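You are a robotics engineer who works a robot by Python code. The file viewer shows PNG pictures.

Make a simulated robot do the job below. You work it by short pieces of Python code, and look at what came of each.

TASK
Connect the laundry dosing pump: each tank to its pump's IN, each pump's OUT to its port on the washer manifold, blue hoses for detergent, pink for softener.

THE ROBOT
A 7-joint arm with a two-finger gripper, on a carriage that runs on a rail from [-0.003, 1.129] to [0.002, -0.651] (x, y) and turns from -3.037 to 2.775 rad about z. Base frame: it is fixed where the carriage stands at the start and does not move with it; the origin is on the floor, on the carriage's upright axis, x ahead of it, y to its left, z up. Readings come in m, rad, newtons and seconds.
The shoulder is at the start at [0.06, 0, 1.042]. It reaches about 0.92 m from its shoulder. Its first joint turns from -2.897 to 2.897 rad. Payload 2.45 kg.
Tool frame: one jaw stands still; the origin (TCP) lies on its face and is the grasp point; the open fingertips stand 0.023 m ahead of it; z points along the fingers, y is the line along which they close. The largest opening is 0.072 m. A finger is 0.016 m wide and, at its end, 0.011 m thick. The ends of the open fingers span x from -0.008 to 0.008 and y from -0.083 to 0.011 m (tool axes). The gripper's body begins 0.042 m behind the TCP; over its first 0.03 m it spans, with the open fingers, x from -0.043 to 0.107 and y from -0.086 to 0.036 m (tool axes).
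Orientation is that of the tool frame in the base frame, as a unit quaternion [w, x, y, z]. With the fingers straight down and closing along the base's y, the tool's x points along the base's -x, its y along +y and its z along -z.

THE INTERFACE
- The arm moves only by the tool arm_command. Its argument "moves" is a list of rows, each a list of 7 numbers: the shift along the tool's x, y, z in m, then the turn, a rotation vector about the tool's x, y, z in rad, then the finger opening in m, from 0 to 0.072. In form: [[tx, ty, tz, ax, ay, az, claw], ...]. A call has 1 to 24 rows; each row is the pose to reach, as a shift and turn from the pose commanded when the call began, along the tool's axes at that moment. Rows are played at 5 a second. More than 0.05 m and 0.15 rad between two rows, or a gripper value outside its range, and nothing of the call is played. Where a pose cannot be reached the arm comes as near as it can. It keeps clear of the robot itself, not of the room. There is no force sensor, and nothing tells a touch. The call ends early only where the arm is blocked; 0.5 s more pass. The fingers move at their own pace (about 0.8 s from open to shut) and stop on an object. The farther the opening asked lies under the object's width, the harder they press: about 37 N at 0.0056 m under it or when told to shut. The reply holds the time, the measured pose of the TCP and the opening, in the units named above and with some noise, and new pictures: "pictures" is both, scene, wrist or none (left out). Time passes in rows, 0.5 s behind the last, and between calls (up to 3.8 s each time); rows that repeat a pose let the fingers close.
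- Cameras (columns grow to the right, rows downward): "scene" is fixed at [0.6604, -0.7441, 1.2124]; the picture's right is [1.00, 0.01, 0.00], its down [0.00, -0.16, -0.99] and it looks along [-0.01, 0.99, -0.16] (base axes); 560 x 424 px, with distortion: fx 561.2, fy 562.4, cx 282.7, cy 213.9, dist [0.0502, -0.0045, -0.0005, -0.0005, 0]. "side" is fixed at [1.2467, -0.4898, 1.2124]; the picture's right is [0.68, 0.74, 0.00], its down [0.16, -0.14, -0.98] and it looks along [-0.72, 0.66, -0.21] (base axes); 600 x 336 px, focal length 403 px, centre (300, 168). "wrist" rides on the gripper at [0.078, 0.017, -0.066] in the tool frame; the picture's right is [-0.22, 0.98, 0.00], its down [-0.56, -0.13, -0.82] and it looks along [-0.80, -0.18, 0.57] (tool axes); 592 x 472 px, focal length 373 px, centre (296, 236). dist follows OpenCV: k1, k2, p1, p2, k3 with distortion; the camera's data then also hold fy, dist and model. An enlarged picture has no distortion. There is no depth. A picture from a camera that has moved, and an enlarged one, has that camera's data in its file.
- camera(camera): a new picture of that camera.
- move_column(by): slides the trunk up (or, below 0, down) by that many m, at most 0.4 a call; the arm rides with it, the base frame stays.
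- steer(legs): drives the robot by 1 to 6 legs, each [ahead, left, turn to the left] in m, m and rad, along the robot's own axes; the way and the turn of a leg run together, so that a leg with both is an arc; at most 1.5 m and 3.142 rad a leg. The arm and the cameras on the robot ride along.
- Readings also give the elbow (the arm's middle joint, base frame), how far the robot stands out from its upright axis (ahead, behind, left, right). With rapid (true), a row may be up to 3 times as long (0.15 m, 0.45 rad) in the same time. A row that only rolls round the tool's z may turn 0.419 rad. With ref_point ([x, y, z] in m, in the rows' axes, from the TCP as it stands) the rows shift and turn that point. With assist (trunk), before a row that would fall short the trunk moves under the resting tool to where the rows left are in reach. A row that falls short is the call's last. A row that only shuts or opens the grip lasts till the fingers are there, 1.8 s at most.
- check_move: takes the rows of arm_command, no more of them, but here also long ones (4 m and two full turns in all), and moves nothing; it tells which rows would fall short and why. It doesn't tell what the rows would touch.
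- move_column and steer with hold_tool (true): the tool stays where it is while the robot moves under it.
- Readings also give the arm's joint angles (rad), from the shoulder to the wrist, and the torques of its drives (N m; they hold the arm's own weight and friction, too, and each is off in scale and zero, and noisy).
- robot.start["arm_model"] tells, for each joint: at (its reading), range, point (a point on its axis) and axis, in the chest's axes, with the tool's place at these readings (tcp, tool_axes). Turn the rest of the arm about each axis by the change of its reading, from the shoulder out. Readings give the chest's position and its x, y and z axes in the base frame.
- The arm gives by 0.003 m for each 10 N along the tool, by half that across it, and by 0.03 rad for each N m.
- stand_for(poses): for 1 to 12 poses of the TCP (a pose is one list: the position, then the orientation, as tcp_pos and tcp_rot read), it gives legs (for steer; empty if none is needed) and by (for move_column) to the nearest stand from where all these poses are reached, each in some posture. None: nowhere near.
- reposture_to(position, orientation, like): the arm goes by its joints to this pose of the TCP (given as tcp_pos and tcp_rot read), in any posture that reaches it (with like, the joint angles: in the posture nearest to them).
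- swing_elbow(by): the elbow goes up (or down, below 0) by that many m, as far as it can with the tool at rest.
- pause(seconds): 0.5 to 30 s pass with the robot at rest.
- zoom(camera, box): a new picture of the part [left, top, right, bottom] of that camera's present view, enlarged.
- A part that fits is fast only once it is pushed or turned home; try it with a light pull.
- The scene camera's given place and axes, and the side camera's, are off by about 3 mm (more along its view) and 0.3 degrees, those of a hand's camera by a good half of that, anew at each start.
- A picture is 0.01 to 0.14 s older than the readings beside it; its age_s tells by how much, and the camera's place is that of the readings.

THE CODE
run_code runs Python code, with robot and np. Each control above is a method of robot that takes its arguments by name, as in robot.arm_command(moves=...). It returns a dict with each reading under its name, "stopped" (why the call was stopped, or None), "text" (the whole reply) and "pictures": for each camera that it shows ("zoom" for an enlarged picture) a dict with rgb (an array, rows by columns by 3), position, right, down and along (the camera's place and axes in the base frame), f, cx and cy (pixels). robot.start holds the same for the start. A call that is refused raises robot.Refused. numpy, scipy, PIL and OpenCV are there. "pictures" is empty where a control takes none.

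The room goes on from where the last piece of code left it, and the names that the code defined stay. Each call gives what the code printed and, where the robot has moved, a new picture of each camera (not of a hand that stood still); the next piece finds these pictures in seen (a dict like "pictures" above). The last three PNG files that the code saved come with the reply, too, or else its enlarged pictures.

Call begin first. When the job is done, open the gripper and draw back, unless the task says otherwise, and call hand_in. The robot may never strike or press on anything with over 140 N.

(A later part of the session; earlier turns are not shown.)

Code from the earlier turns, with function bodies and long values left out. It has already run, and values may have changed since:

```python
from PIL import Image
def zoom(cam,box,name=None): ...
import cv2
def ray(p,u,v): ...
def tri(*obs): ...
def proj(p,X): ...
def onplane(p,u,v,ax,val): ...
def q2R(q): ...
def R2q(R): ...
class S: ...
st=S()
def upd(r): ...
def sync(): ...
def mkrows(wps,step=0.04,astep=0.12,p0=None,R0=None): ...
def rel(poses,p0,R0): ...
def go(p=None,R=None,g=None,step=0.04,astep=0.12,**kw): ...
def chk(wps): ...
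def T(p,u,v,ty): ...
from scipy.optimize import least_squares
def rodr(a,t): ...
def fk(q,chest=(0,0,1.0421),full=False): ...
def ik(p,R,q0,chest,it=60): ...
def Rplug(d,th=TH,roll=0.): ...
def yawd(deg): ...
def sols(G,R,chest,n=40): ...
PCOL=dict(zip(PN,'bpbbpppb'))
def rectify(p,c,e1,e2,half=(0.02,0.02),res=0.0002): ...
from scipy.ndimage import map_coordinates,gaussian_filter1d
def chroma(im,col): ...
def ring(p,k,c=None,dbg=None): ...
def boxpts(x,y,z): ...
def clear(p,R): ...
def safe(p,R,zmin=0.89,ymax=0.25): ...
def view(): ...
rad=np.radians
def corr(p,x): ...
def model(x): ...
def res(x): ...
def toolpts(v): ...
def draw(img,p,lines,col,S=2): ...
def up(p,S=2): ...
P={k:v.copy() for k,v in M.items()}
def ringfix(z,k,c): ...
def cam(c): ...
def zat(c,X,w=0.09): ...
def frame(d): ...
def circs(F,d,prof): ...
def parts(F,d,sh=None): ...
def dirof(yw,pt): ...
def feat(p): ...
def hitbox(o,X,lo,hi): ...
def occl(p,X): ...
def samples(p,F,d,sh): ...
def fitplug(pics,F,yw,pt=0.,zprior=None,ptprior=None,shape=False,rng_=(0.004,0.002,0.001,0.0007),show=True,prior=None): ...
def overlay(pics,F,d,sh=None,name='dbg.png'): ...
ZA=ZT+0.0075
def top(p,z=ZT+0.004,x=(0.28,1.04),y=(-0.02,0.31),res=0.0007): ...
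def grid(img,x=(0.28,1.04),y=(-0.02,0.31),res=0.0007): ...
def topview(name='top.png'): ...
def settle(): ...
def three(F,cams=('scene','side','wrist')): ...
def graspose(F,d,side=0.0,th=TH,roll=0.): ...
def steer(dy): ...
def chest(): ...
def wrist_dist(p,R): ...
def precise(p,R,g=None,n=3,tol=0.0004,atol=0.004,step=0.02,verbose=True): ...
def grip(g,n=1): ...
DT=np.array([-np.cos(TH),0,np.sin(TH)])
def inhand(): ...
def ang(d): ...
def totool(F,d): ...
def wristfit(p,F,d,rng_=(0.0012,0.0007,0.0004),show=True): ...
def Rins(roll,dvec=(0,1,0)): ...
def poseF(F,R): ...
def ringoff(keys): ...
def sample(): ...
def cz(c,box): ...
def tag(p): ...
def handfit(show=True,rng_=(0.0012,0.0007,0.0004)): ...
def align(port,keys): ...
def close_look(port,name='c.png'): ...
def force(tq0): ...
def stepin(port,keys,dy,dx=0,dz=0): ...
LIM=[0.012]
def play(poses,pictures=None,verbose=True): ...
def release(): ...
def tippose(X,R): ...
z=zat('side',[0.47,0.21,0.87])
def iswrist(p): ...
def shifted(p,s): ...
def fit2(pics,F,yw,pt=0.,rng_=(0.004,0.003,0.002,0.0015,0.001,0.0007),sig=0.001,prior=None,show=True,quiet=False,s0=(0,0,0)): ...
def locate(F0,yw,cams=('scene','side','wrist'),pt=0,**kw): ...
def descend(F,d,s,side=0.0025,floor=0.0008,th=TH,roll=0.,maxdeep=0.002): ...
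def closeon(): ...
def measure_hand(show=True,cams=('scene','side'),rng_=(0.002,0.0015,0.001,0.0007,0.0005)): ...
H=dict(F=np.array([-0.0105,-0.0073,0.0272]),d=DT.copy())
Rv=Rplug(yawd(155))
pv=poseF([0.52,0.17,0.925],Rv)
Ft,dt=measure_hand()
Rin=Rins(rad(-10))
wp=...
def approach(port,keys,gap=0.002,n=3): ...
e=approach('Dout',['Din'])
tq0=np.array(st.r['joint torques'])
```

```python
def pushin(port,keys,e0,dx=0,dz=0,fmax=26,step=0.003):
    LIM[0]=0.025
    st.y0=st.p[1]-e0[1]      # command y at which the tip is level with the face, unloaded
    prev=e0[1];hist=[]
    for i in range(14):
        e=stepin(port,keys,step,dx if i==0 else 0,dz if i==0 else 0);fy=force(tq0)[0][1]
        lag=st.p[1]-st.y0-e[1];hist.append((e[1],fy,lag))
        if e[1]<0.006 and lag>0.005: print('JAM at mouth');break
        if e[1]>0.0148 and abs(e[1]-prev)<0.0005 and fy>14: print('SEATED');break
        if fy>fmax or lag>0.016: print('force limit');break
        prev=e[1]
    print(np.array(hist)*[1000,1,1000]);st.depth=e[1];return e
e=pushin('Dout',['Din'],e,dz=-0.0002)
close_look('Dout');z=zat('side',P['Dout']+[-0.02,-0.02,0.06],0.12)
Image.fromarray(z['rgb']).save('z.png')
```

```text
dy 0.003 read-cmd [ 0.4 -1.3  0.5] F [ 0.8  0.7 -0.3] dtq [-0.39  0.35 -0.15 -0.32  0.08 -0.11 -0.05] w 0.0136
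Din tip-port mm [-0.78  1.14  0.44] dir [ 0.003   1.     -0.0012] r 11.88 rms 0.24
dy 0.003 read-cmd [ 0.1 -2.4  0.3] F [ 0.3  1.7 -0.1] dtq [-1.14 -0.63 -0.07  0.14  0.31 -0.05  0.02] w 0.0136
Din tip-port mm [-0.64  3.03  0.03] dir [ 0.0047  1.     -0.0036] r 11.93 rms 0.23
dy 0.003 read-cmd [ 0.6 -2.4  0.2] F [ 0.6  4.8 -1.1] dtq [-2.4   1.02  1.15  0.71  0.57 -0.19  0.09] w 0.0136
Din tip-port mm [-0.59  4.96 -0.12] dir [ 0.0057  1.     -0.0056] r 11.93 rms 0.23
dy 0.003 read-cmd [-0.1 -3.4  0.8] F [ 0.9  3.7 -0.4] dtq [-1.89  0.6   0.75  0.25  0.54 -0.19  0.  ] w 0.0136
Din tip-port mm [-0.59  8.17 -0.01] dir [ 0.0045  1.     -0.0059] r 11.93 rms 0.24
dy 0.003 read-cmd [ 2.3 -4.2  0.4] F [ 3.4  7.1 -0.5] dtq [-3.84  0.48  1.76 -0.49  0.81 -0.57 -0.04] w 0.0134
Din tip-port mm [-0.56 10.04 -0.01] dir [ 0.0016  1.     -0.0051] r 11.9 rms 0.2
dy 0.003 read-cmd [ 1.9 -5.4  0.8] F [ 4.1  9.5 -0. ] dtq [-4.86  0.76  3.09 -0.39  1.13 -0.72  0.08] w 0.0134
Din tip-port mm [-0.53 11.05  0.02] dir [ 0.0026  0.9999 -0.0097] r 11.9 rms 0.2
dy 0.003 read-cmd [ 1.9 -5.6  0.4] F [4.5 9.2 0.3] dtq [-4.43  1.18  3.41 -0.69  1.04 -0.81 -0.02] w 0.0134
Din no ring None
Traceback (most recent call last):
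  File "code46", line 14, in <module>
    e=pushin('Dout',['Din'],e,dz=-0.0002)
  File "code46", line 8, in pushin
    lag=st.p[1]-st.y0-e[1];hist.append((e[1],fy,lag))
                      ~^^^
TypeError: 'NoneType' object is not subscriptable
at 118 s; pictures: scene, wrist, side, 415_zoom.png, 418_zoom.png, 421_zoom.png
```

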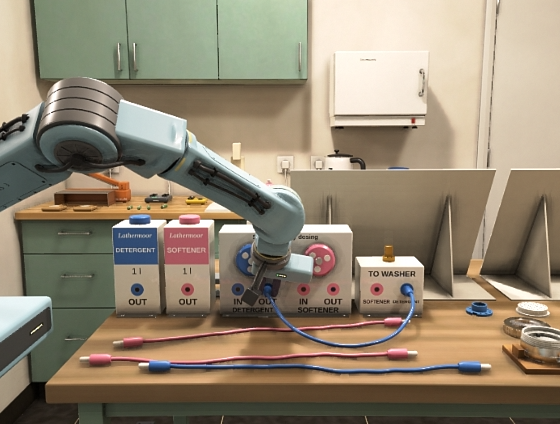

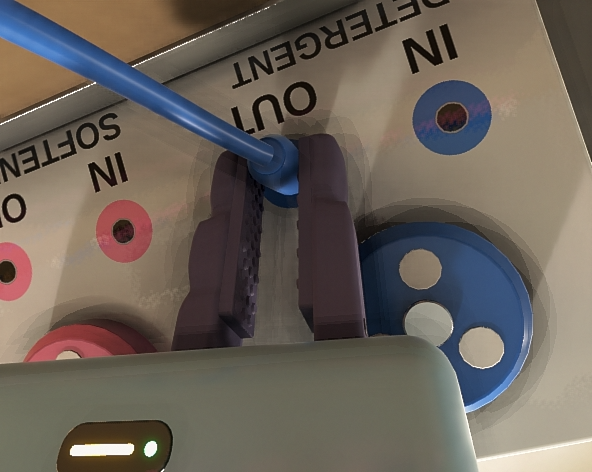

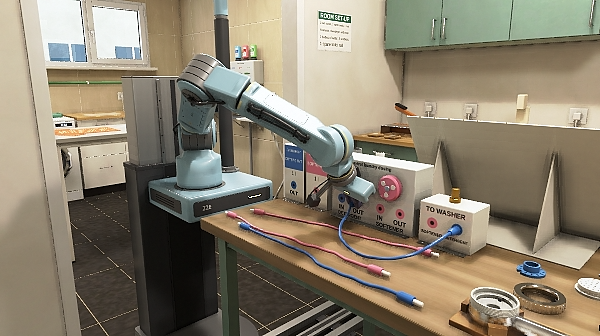

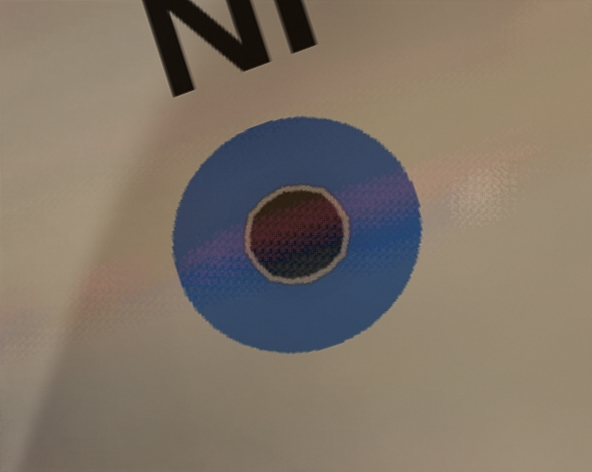

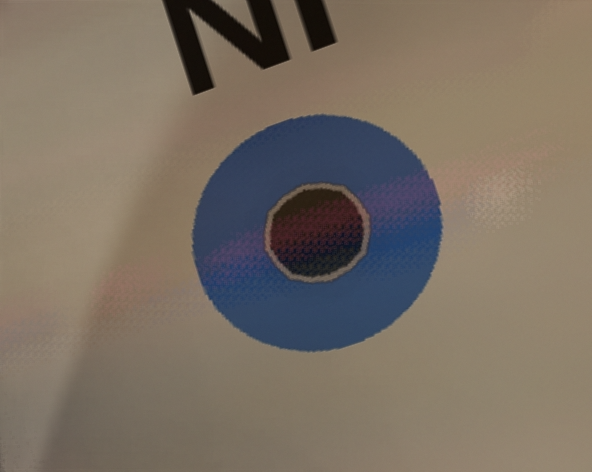

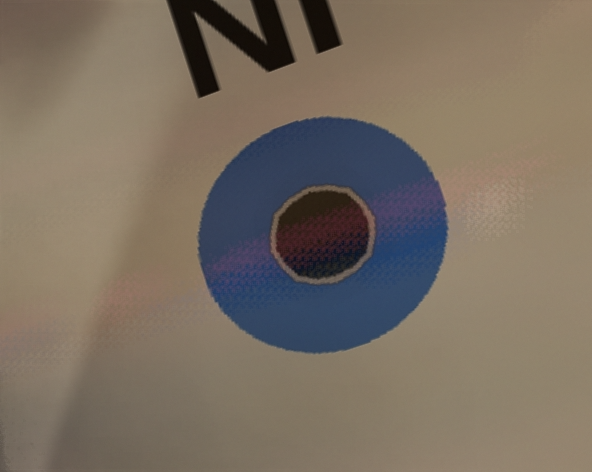

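```python
def ring(p,k,c=None,dbg=None):
    c=P[k] if c is None else c
    if (c-p['position'])@p['along']<0.05: return None
    uv=proj(p,c)[0];H_,W=p['rgb'].shape[:2]
    if not(20<uv[0]<W-20 and 20<uv[1]<H_-20): return None
    im=rectify(p,c,[1,0,0],[0,0,-1],(0.024,0.024))
    ch=chroma(im,PCOL[k])
    m=(ch>(0.08 if PCOL[k]=='b' else 0.12)).astype(np.float32)
    ker=np.zeros((141,141),np.float32);cv2.circle(ker,(70,70),70,-1,-1);cv2.circle(ker,(70,70),60,1,-1);cv2.circle(ker,(70,70),26,0,-1)
    sc=cv2.filter2D(m,-1,ker)[80:161,80:161]
    iy,ix=np.unravel_index(np.argmax(sc),sc.shape)
    if sc.max()<3500: return None
    c0=np.array([ix+80.,iy+80.])
    L=im.astype(float)[...,1 if PCOL[k]=='p' else 0]
    for it in range(2):
        pts=[];rr=np.arange(48,72,0.5)
        for a in np.linspace(0,2*np.pi,90,endpoint=False):
            pr=map_coordinates(L,[c0[1]+rr*np.sin(a),c0[0]+rr*np.cos(a)],order=1)
            gr=gaussian_filter1d(pr,3,order=1);i=np.argmax(gr)
            pts.append([c0[0]+rr[i]*np.cos(a),c0[1]+rr[i]*np.sin(a)])
        pts=np.array(pts)
        f=least_squares(lambda x:np.hypot(*(pts-x[:2]).T)-x[2],[*c0,60],loss='cauchy',f_scale=0.5);c0=f.x[:2]
    ok=np.abs(f.fun)<1.2
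    if ok.mean()<0.6: return None
    rms=np.sqrt(np.mean(f.fun[ok]**2))
    X=c+np.array([c0[0]-120,0,-(c0[1]-120)])*0.0002
    return proj(p,X)[0],X,f.x[2]*0.0002,rms
e=align('Dout',['Din','Sin'])
for i in range(2):
    e=stepin('Dout',['Din'],0.003)
close_look('Dout');z=zat('side',P['Dout']+[-0.02,-0.02,0.06],0.12)
Image.fromarray(z['rgb']).save('z.png')
```

```text
Din tip-port mm [-0.5  14.82  0.13] dir [ 0.0014  1.     -0.0081] r 11.9 rms 0.21
Sin tip-port mm [ 0.45 15.59 -0.29] dir [ 0.0014  1.     -0.0081] r 11.96 rms 0.25
dy 0.003 read-cmd [ 0.2 -6.6 -0.5] F [ 5.7 10.5  0.8] dtq [-5.47  1.14  3.24 -1.4   1.37 -0.89 -0.02] w 0.0134
Din tip-port mm [-0.51 15.57  0.01] dir [ 0.0034  1.     -0.0071] r 11.92 rms 0.25
dy 0.003 read-cmd [ 0.3 -9.6 -0.4] F [ 7.2 19.  -0.3] dtq [-9.99  1.57  5.88 -0.56  2.25 -1.27  0.08] w 0.0134
Din tip-port mm [-0.46 15.55  0.  ] dir [ 0.0039  0.9999 -0.0119] r 11.9 rms 0.2
at 119 s; pictures: scene, wrist, side, c.png, z.png
```

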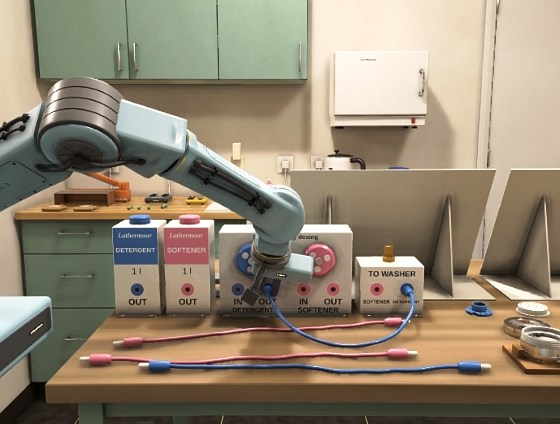

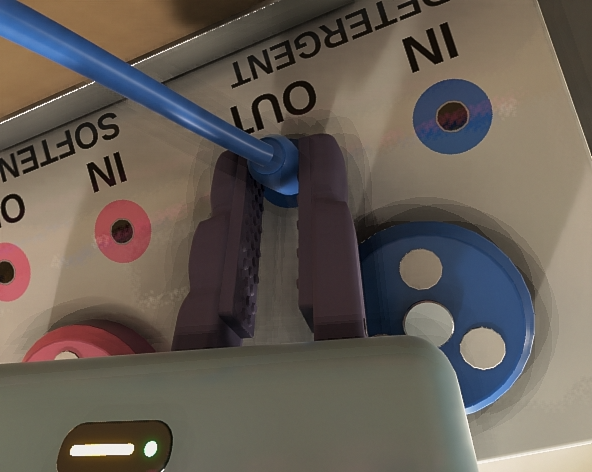

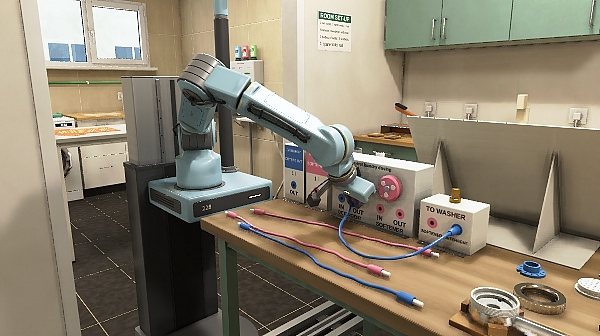

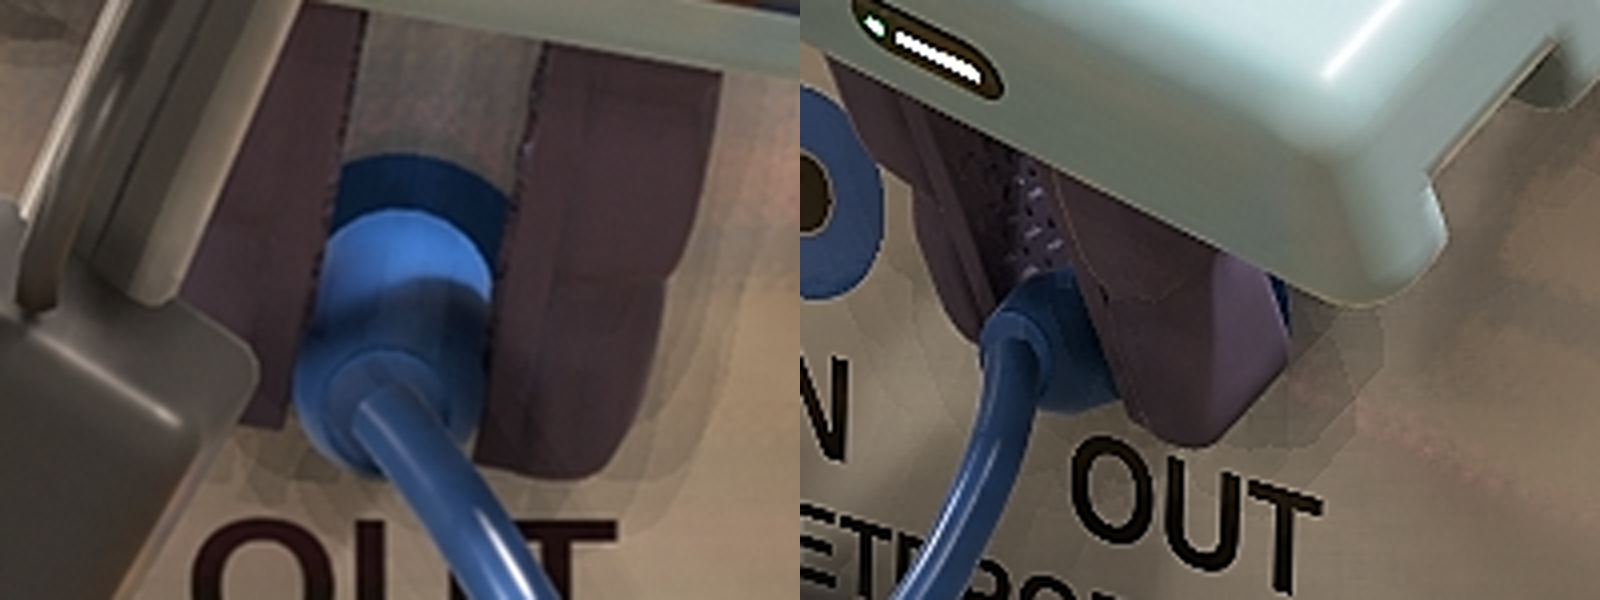

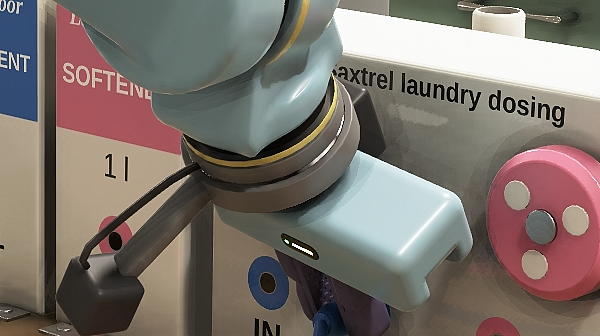

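```python
def pulltest(port,keys,depth,pull=0.0035):
    yn=st.y0+depth
    e1=stepin(port,keys,yn-st.p[1])
    e2=stepin(port,keys,-pull)
    e3=stepin(port,keys,pull+0.0005)
    print('PULL moved mm',(e2[1]-e1[1])*1000);LIM[0]=0.012
    return abs(e2[1]-e1[1])<0.0006
ok=pulltest('Dout',['Din'],0.01555)
if ok:
    release()
    go([0.56,0.10,1.10],Rplug(yawd(110),rad(10),0))
    close_look('Dout');topview()
```

```text
dy -0.0099300185004923 read-cmd [ 0.2  0.2 -0.5] F [0.1 1.4 3. ] dtq [-0.29  0.22  1.57 -0.28  0.59 -0.03 -0.15] w 0.0133
Din tip-port mm [-0.51 15.54  0.12] dir [ 0.0025  1.     -0.0079] r 11.83 rms 0.25
dy -0.0035 read-cmd [ 0.2  3.6 -0.7] F [-0.7 -4.9  3. ] dtq [ 3.13 -0.56 -0.7  -0.84 -0.13  0.14 -0.07] w 0.0133
Din tip-port mm [-0.61 15.78  0.07] dir [ 0.0005  1.     -0.0017] r 11.88 rms 0.22
dy 0.004 read-cmd [ 0.2 -0.4 -0.7] F [-0.2 -1.7  2. ] dtq [ 1.03 -0.51 -0.18 -0.52  0.12  0.09  0.05] w 0.0133
Din tip-port mm [-0.61 15.75  0.08] dir [ 0.0012  1.     -0.0007] r 11.88 rms 0.23
PULL moved mm 0.24004720291925796
width 0.0269 tcp [0.6157 0.2598 0.9282]
at [0.6182 0.2142 1.0137] err [ 0.0017 -0.0006  0.0021] [-0.0002 -0.0013  0.0014] w 0.0276 q [ 0.618  0.993  1.042  1.468 -0.557  1.281 -1.614] elbow [0.3656, -0.0266, 1.2583]
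at [0.5618 0.0986 1.1007] err [ 0.0018 -0.0014  0.0007] [0.0008 0.0007 0.0034] w 0.0276 q [ 0.799  0.665  1.042  1.599 -0.838  1.466 -2.049] elbow [0.269, -0.0178, 1.3562]
at 125 s; pictures: scene, wrist, side, c.png, top.png
```

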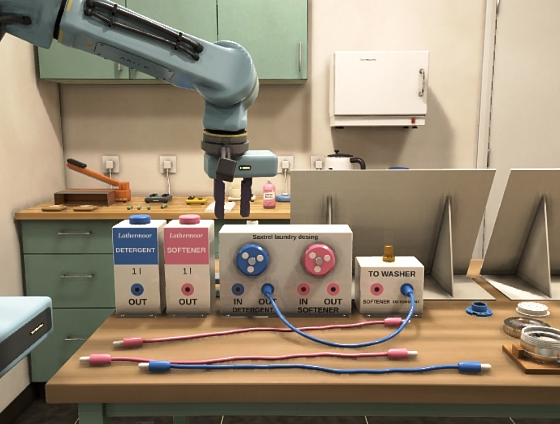

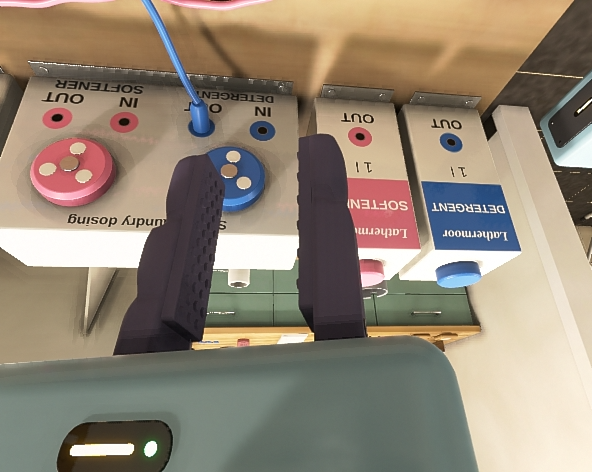

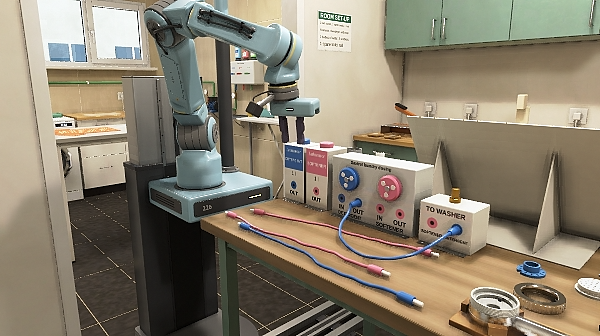

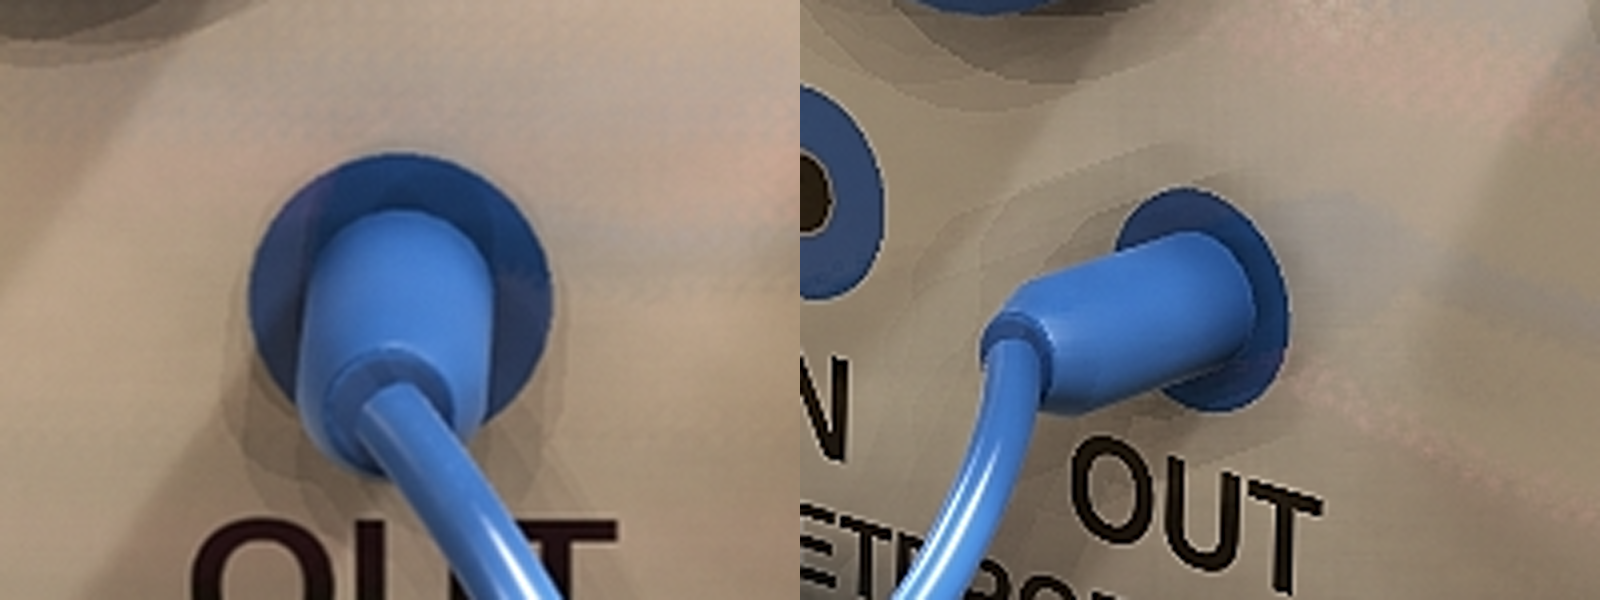

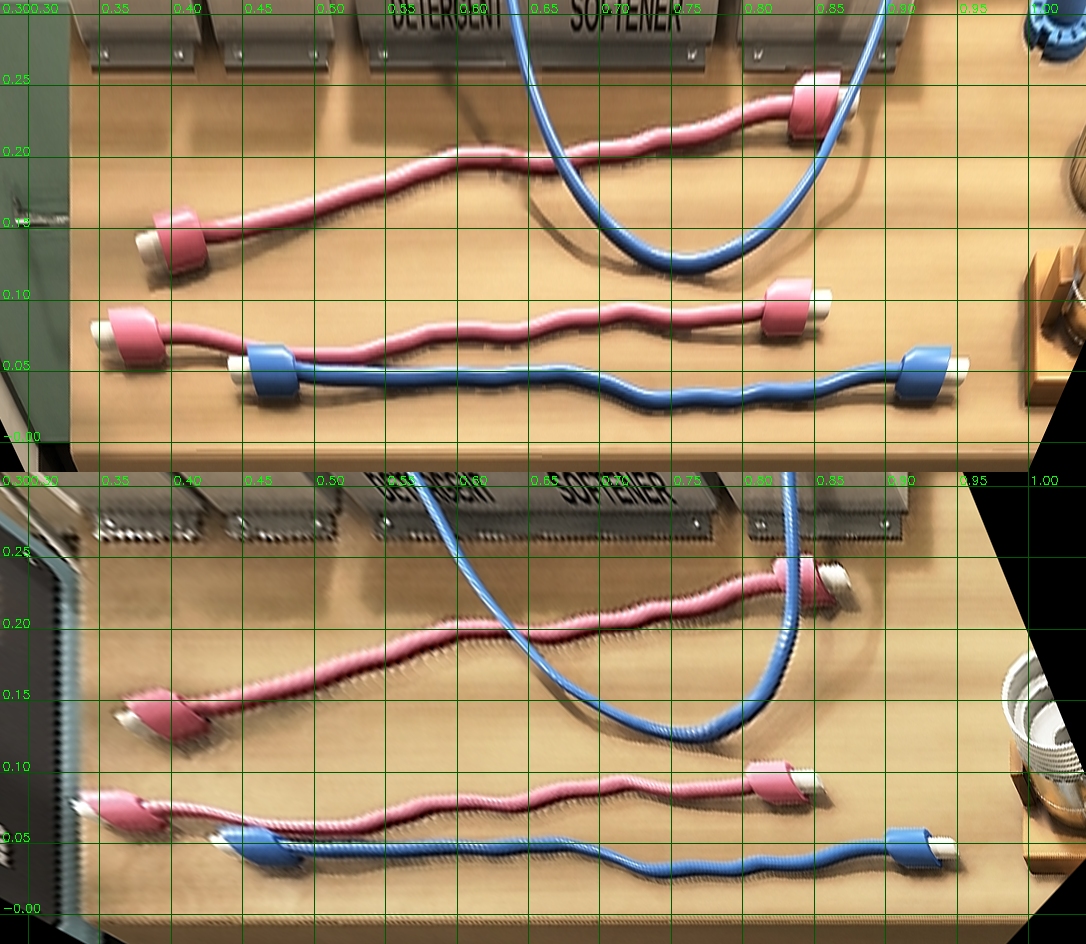

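```python
F,d,s,_=locate([0.393,0.131,ZA],195,('scene','side'))
d0=yawd(np.degrees(ang(d)[0]))
pg,Rg=graspose(F,d0,0.003);print(pg,clear(pg,Rg))
H=dict(F=np.array([-0.011,-0.0074,0.0278]),d=DT.copy())
Rin=Rins(0);pin=poseF(P['tS'],Rin)
Rm_=Rplug(yawd(150),rad(25))
chk([([0.48,0.12,1.02],Rm_,0.028),(pg+[0,0,0.06],Rg,0.028),(pg,Rg,0.028),(pg+[-0.04,0,0.04],Rg,0),(poseF([0.42,0.19,0.925],Rins(0,yawd(140))),Rins(0,yawd(140)),0),(pin+[0,-0.06,0.01],Rin,0),(pin+[0,0.012,0],Rin,0)])
```

```text
F [0.3955 0.1288 0.8678] yaw 196.3 pitch 0.5 wrist shift [0. 0. 0.] n [118, 97] cost 0.40
[0.4232 0.126  0.8847] {'cam': (0.8782, 0.1617), 'black': (0.9495, 0.1467), 'blue': (0.9065, 0.2257), 'fing': (0.8613, 0.2038), 'wrist': (0.949, 0.2149)}
would fall short: row 2, 3 (row 2: joint 7 at its end (1 is at the shoulder); short by 0.009 m and 0.087 rad; another posture of the arm reaches the last pose; with assist the robot looks for a place from which the rows are in reach)
at 125 s; pictures: scene, wrist, side, dbg.png
```

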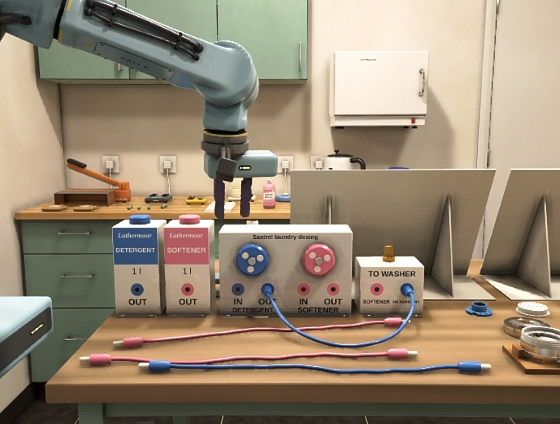

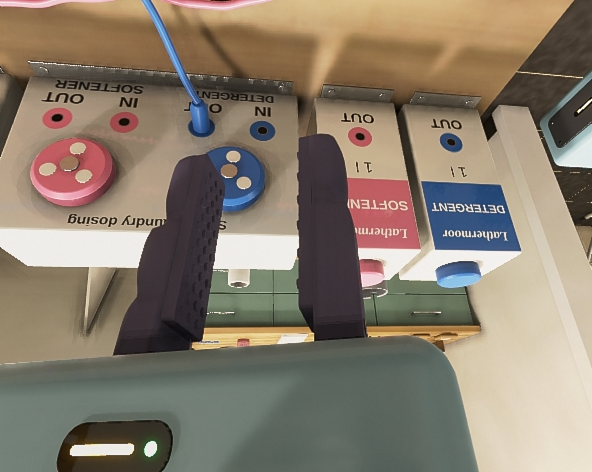

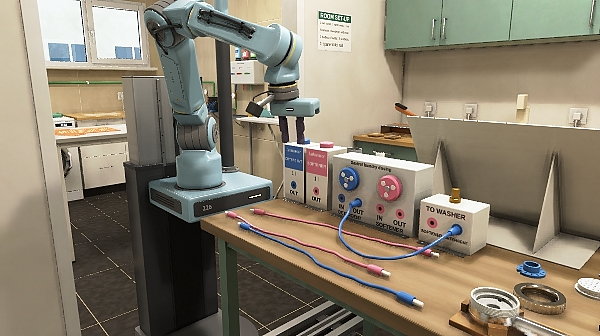

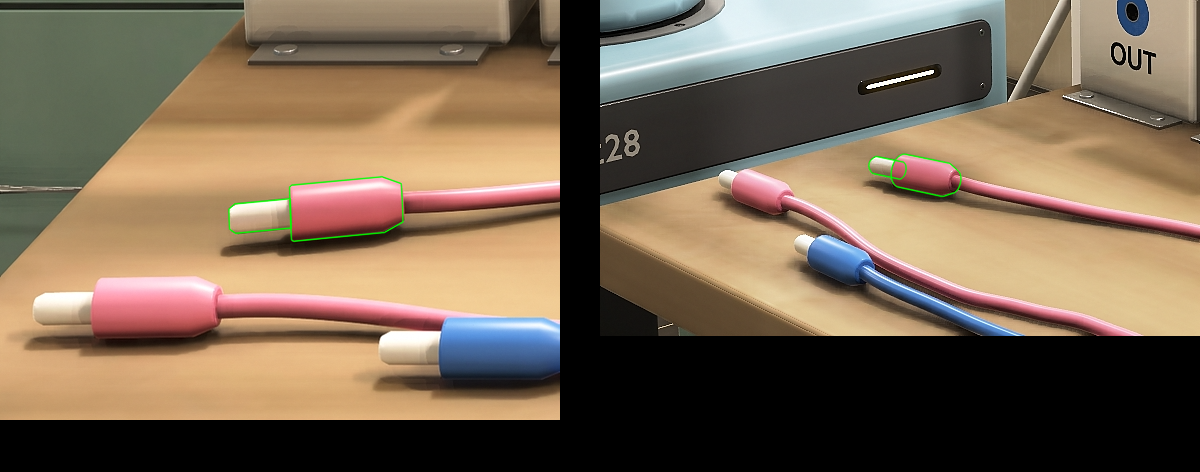

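```python
steer(-0.2)
chk([([0.48,0.08,1.02],Rm_,0.028),(pg+[0,0,0.06],Rg,0.028),(pg,Rg,0.028),(pg+[-0.04,0,0.04],Rg,0),(poseF([0.42,0.19,0.925],Rins(0,yawd(140))),Rins(0,yawd(140)),0),(pin+[0,-0.06,0.01],Rin,0),(pin+[0,0.012,0],Rin,0)])
```

```text
clock: 126.9
tcp_pos: [0.5628, -0.1007, 1.1006]
tcp_rot: [-0.05, 0.816, -0.571, -0.072]
width: 0.0276
joint angles: [0.799, 0.665, 1.042, 1.597, -0.838, 1.468, -2.049]
joint torques: [1.68, -17.41, 5.02, -5.82, 0.16, 0.0, -0.25]
elbow: [0.2693, -0.2187, 1.3586]
trunk travel left (down, up): [-0.533, 0.057]
robot x, y, heading: [0.0003, -0.051, 0.004]
stands out: [0.647, 0.228, 1.392, 0.808]
chest position: [0.001, -0.0524, 1.0497]
chest axes: [[1.0, -0.0001, 0.0], [0.0001, 1.0, 0.0001], [0.0, -0.0001, 1.0]]
every row is in reach
at 127 s; pictures: scene, wrist, side
```

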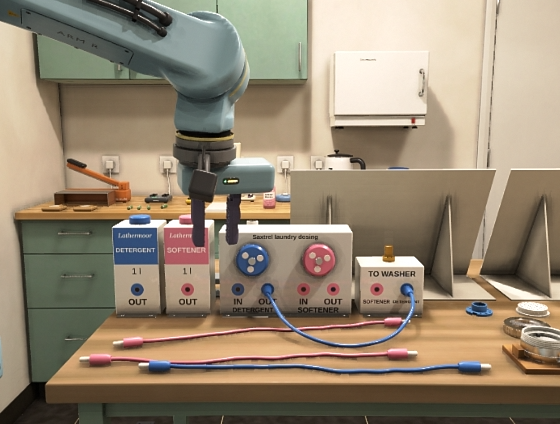

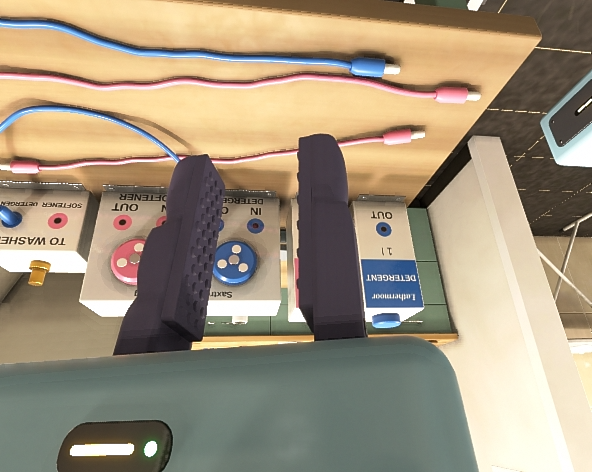

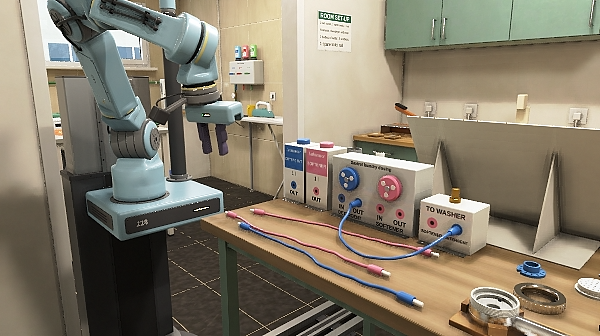

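```python
play(mkrows([([0.48,0.08,1.02],Rm_,0.028),(pg+[0,0,0.06],Rg,0.028)]))
go(pg+[0,0,0.03],step=0.015)
F,d,s,_=locate(F,196)
```

```text
at [0.4212 0.1258 0.946 ] err [-0.002  -0.0002  0.0013] [-0.0015  0.0005 -0.0018] w 0.0276 q [ 0.258  1.025  1.089  1.834 -1.079  1.686 -2.82 ] elbow [0.4133, -0.1103, 1.2457]
at [0.4222 0.1259 0.9146] err [-0.001  -0.0001 -0.0001] [-0.0018  0.0024 -0.0018] w 0.0276 q [ 0.248  1.082  1.066  1.841 -1.11   1.637 -2.78 ] elbow [0.4241, -0.1128, 1.2266]
F [0.3955 0.1288 0.8677] yaw 196.0 pitch 0.5 wrist shift [-2.4  0.  -0.5] n [118, 95, 78] cost 0.42
at 132 s; pictures: scene, wrist, side, dbg.png
```

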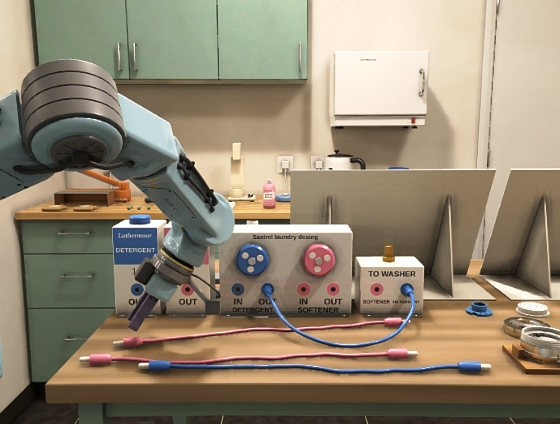

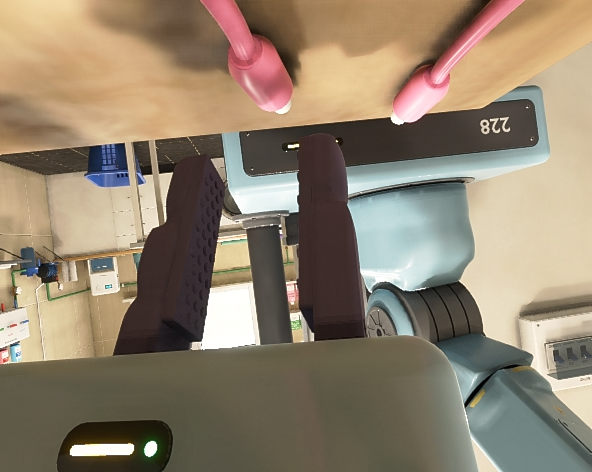

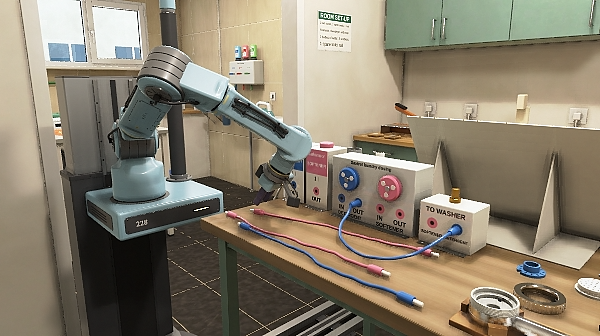

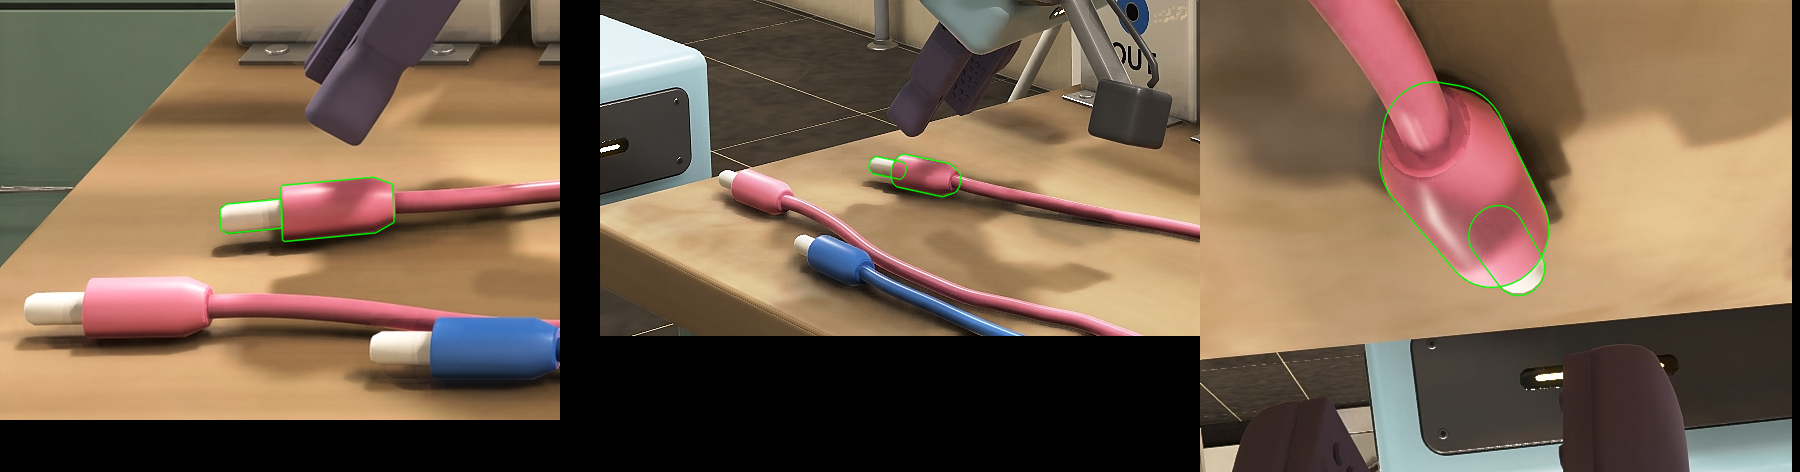

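```python
d0=yawd(np.degrees(ang(d)[0]))
Rg=descend(F,d0,s)
a=zat('scene',F);Image.fromarray(a['rgb']).save('z.png')
closeon()
go(st.p+[0,0,0.035],step=0.012)
Ft,dt=measure_hand()
```

```text
move [ -0.8693  -0.0201 -30.3658] rot [ 0.0024  0.0014 -0.0027] dz -0.0004599147361981082
at [0.4213 0.1272 0.8842] err [-0.0011  0.0012 -0.0002] [-0.0018  0.0024 -0.0018] w 0.0276 q [ 0.229  1.133  1.028  1.84  -1.131  1.583 -2.751] elbow [0.4322, -0.1083, 1.2044]
width 0.0196 tcp [0.4222 0.1292 0.8852]
width 0.0131 tcp [0.4222 0.1292 0.8851]
at [0.4215 0.1289 0.9187] err [-0.0004  0.0015 -0.0007] [-0.0024  0.0023 -0.0037] w 0.0131 q [ 0.246  1.08   1.073  1.838 -1.112  1.646 -2.779] elbow [0.4244, -0.1081, 1.2245]
F [0.3956 0.128  0.9021] yaw -164.0 pitch -0.8 wrist shift [-0.7 -1.  -2.5] n [74, 31, 19] cost 0.61
  tool F [-11.9641  -7.3745  28.627 ] tip [-24.9474  -7.372   37.9777] tilt 35.8 lat 0.0
at 137 s; pictures: scene, wrist, side, z.png, dbg.png
```

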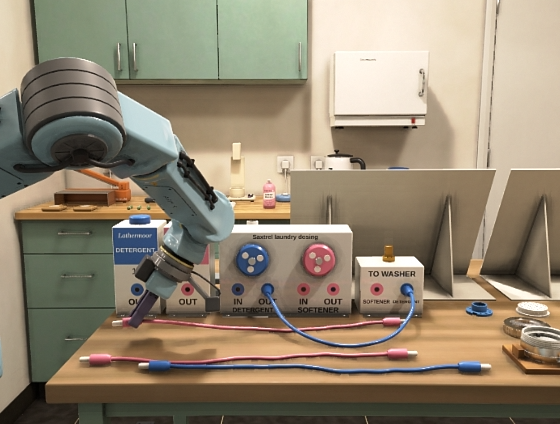

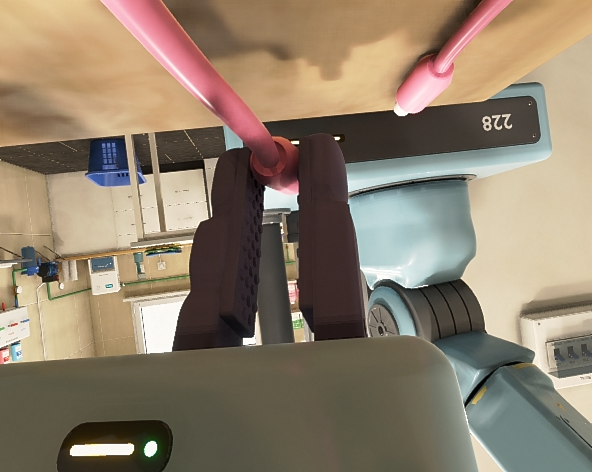

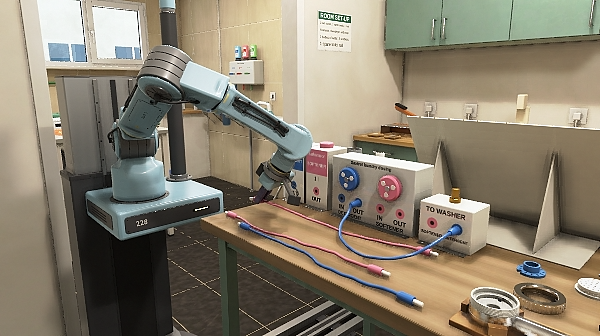

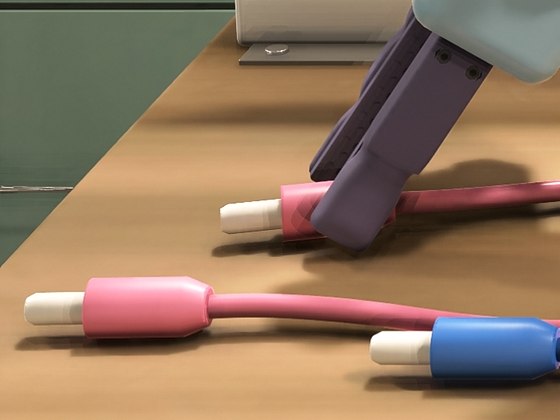

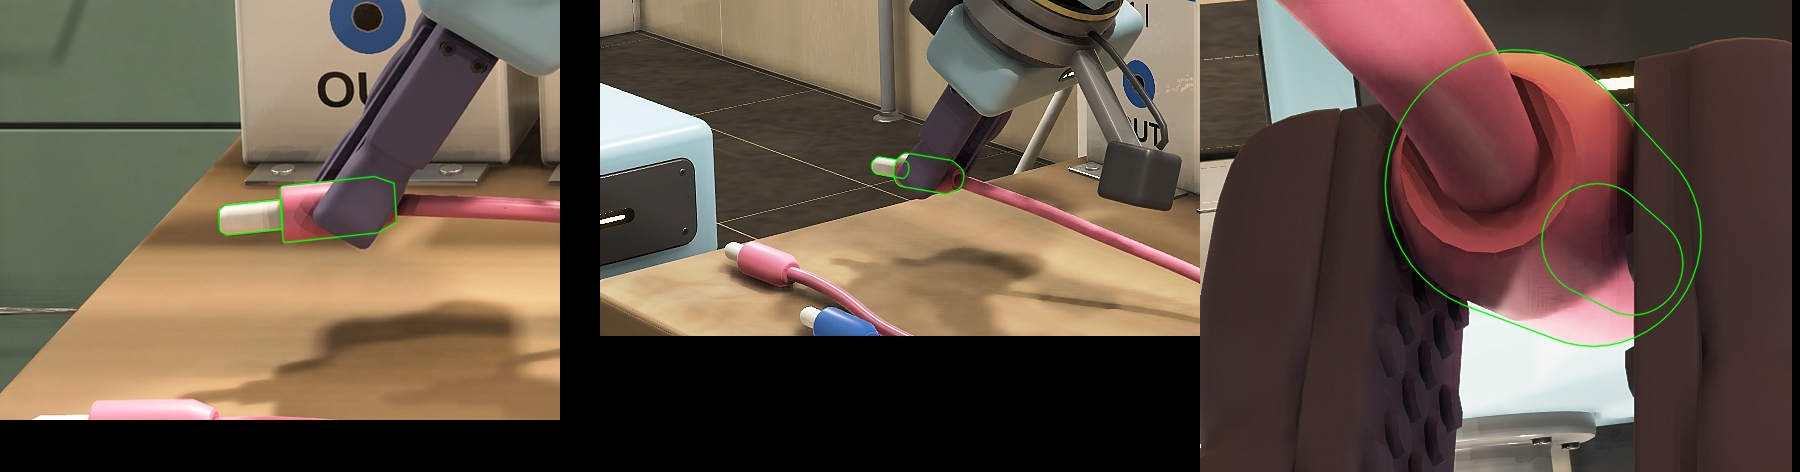

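```python
H['F'],H['d']=Ft,dt
Rin=Rins(0)
def W(F,yw,roll=0):
    R=Rins(rad(roll),yawd(yw));return (poseF(F,R),R,0)
wp=[W([0.362,0.115,0.902],196),W([0.37,0.15,0.92],150),W([0.41,0.20,0.925],112),W(P['tS']+[0,-0.055,0.005],90),W(P['tS']+[0,-0.032,0],90)]
for p_,R_,_ in wp: print(clear(p_,R_))
chk(wp+[W(P['tS']+[0,0.012,0],90)])
play(mkrows(wp,0.015,0.08))
Ft2,_=handfit()
e=align('tS',['tD','Din'])
```

```text
{'cam': (0.9103, 0.1502), 'black': (0.9831, 0.1363), 'blue': (0.9395, 0.2149), 'fing': (0.8949, 0.1931), 'wrist': (0.9812, 0.204)}
{'cam': (0.9283, 0.0797), 'black': (1.0011, 0.1491), 'blue': (0.9575, 0.2015), 'fing': (0.9129, 0.2122), 'wrist': (0.9992, 0.1555)}
{'cam': (0.9333, 0.0788), 'black': (1.0061, 0.1853), 'blue': (0.9625, 0.1987), 'fing': (0.9179, 0.2223), 'wrist': (1.0042, 0.1638)}
{'cam': (0.9234, 0.1028), 'black': (0.9962, 0.2103), 'blue': (0.9526, 0.1974), 'fing': (0.908, 0.224), 'wrist': (0.9943, 0.1763)}
{'cam': (0.9184, 0.1258), 'black': (0.9912, 0.2333), 'blue': (0.9476, 0.2204), 'fing': (0.903, 0.247), 'wrist': (0.9893, 0.1993)}
every row is in reach
at [0.4637 0.2281 0.9245] err [-0.0006  0.001  -0.0018] [-0.0021 -0.0009 -0.0018] w 0.0131 q [ 0.232  0.86   0.89   2.08  -0.351  0.211 -0.972] elbow [0.3818, -0.0994, 1.2981]
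F [0.4708 0.2556 0.9084] yaw 89.9 pitch -0.3 n [20] cost 0.54 {}
  in-hand F [-12.0084  -7.3703  28.5855] change [-0.0443  0.0041 -0.0414]
tD tip-port mm [  0.73 -14.76  -2.13] dir [ 0.0021  1.     -0.0042] r 11.95 rms 0.28
Din tip-port mm [  1.86 -12.9   -2.64] dir [ 0.0021  1.     -0.0042] r 12.07 rms 0.23
at 144 s; pictures: scene, wrist, side, dbg.png
```

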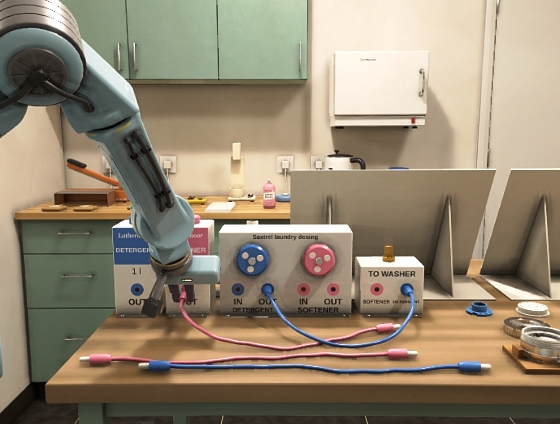

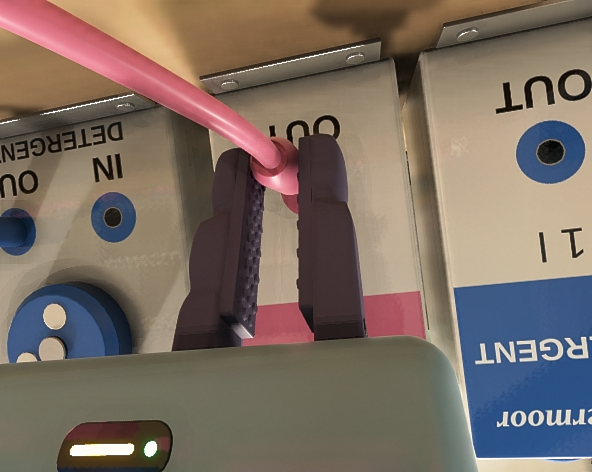

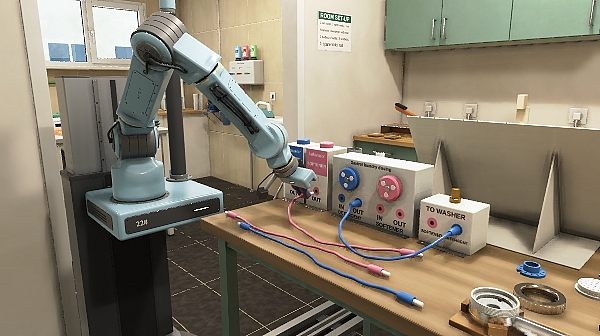

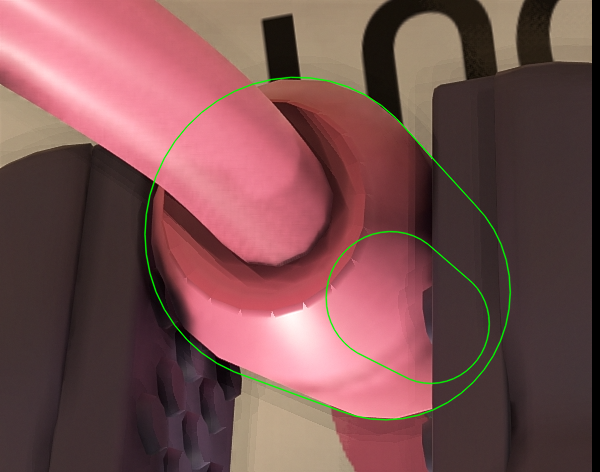

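```python
def approach(port,keys,gap=0.002,n=3,bias=(0,0,0)):
    bias=np.array(bias,float)
    for i in range(n):
        e=align(port,keys);dv=bias+[0,-gap,0]-e[:3]
        if i>0 and np.hypot(dv[0],dv[2])<0.0004 and abs(dv[1])<0.0022: break
        if i>0: dv=dv*0.7
        if i==0: dv[1]-=0.002
        go(st.p+dv,step=0.005,verbose=False)
    else: e=align(port,keys)
    print('approach result',e[:3]*1000)
    return e
e=approach('tS',['tD','Din'],bias=(-0.0001,0,-0.0001));close_look('tS')
tq0=np.array(st.r['joint torques']);print(st.pm-st.p)
```

```text
tD tip-port mm [  0.74 -14.77  -2.13] dir [ 0.0021  1.     -0.0042] r 11.94 rms 0.28
Din tip-port mm [  1.86 -12.91  -2.63] dir [ 0.0021  1.     -0.0042] r 12.07 rms 0.23
tD tip-port mm [-1.04 -5.35  1.47] dir [ 0.0001  1.     -0.0034] r 11.96 rms 0.26
Din tip-port mm [-0.02 -4.02  1.21] dir [ 0.0001  1.     -0.0034] r 12.05 rms 0.24
tD tip-port mm [-0.32 -4.01  0.65] dir [ 0.0013  1.     -0.003 ] r 11.92 rms 0.34
Din tip-port mm [ 0.72 -2.04  0.39] dir [ 0.0013  1.     -0.003 ] r 12.06 rms 0.26
tD tip-port mm [-0.69 -2.46  0.18] dir [ 0.0001  1.     -0.0035] r 11.97 rms 0.29
Din tip-port mm [ 0.49 -1.1   0.21] dir [ 0.0001  1.     -0.0035] r 12.06 rms 0.24
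approach result [-0.0978 -1.7805  0.1968]
[ 0.0003  0.001  -0.0003]
at 146 s; pictures: scene, wrist, side, c.png
```

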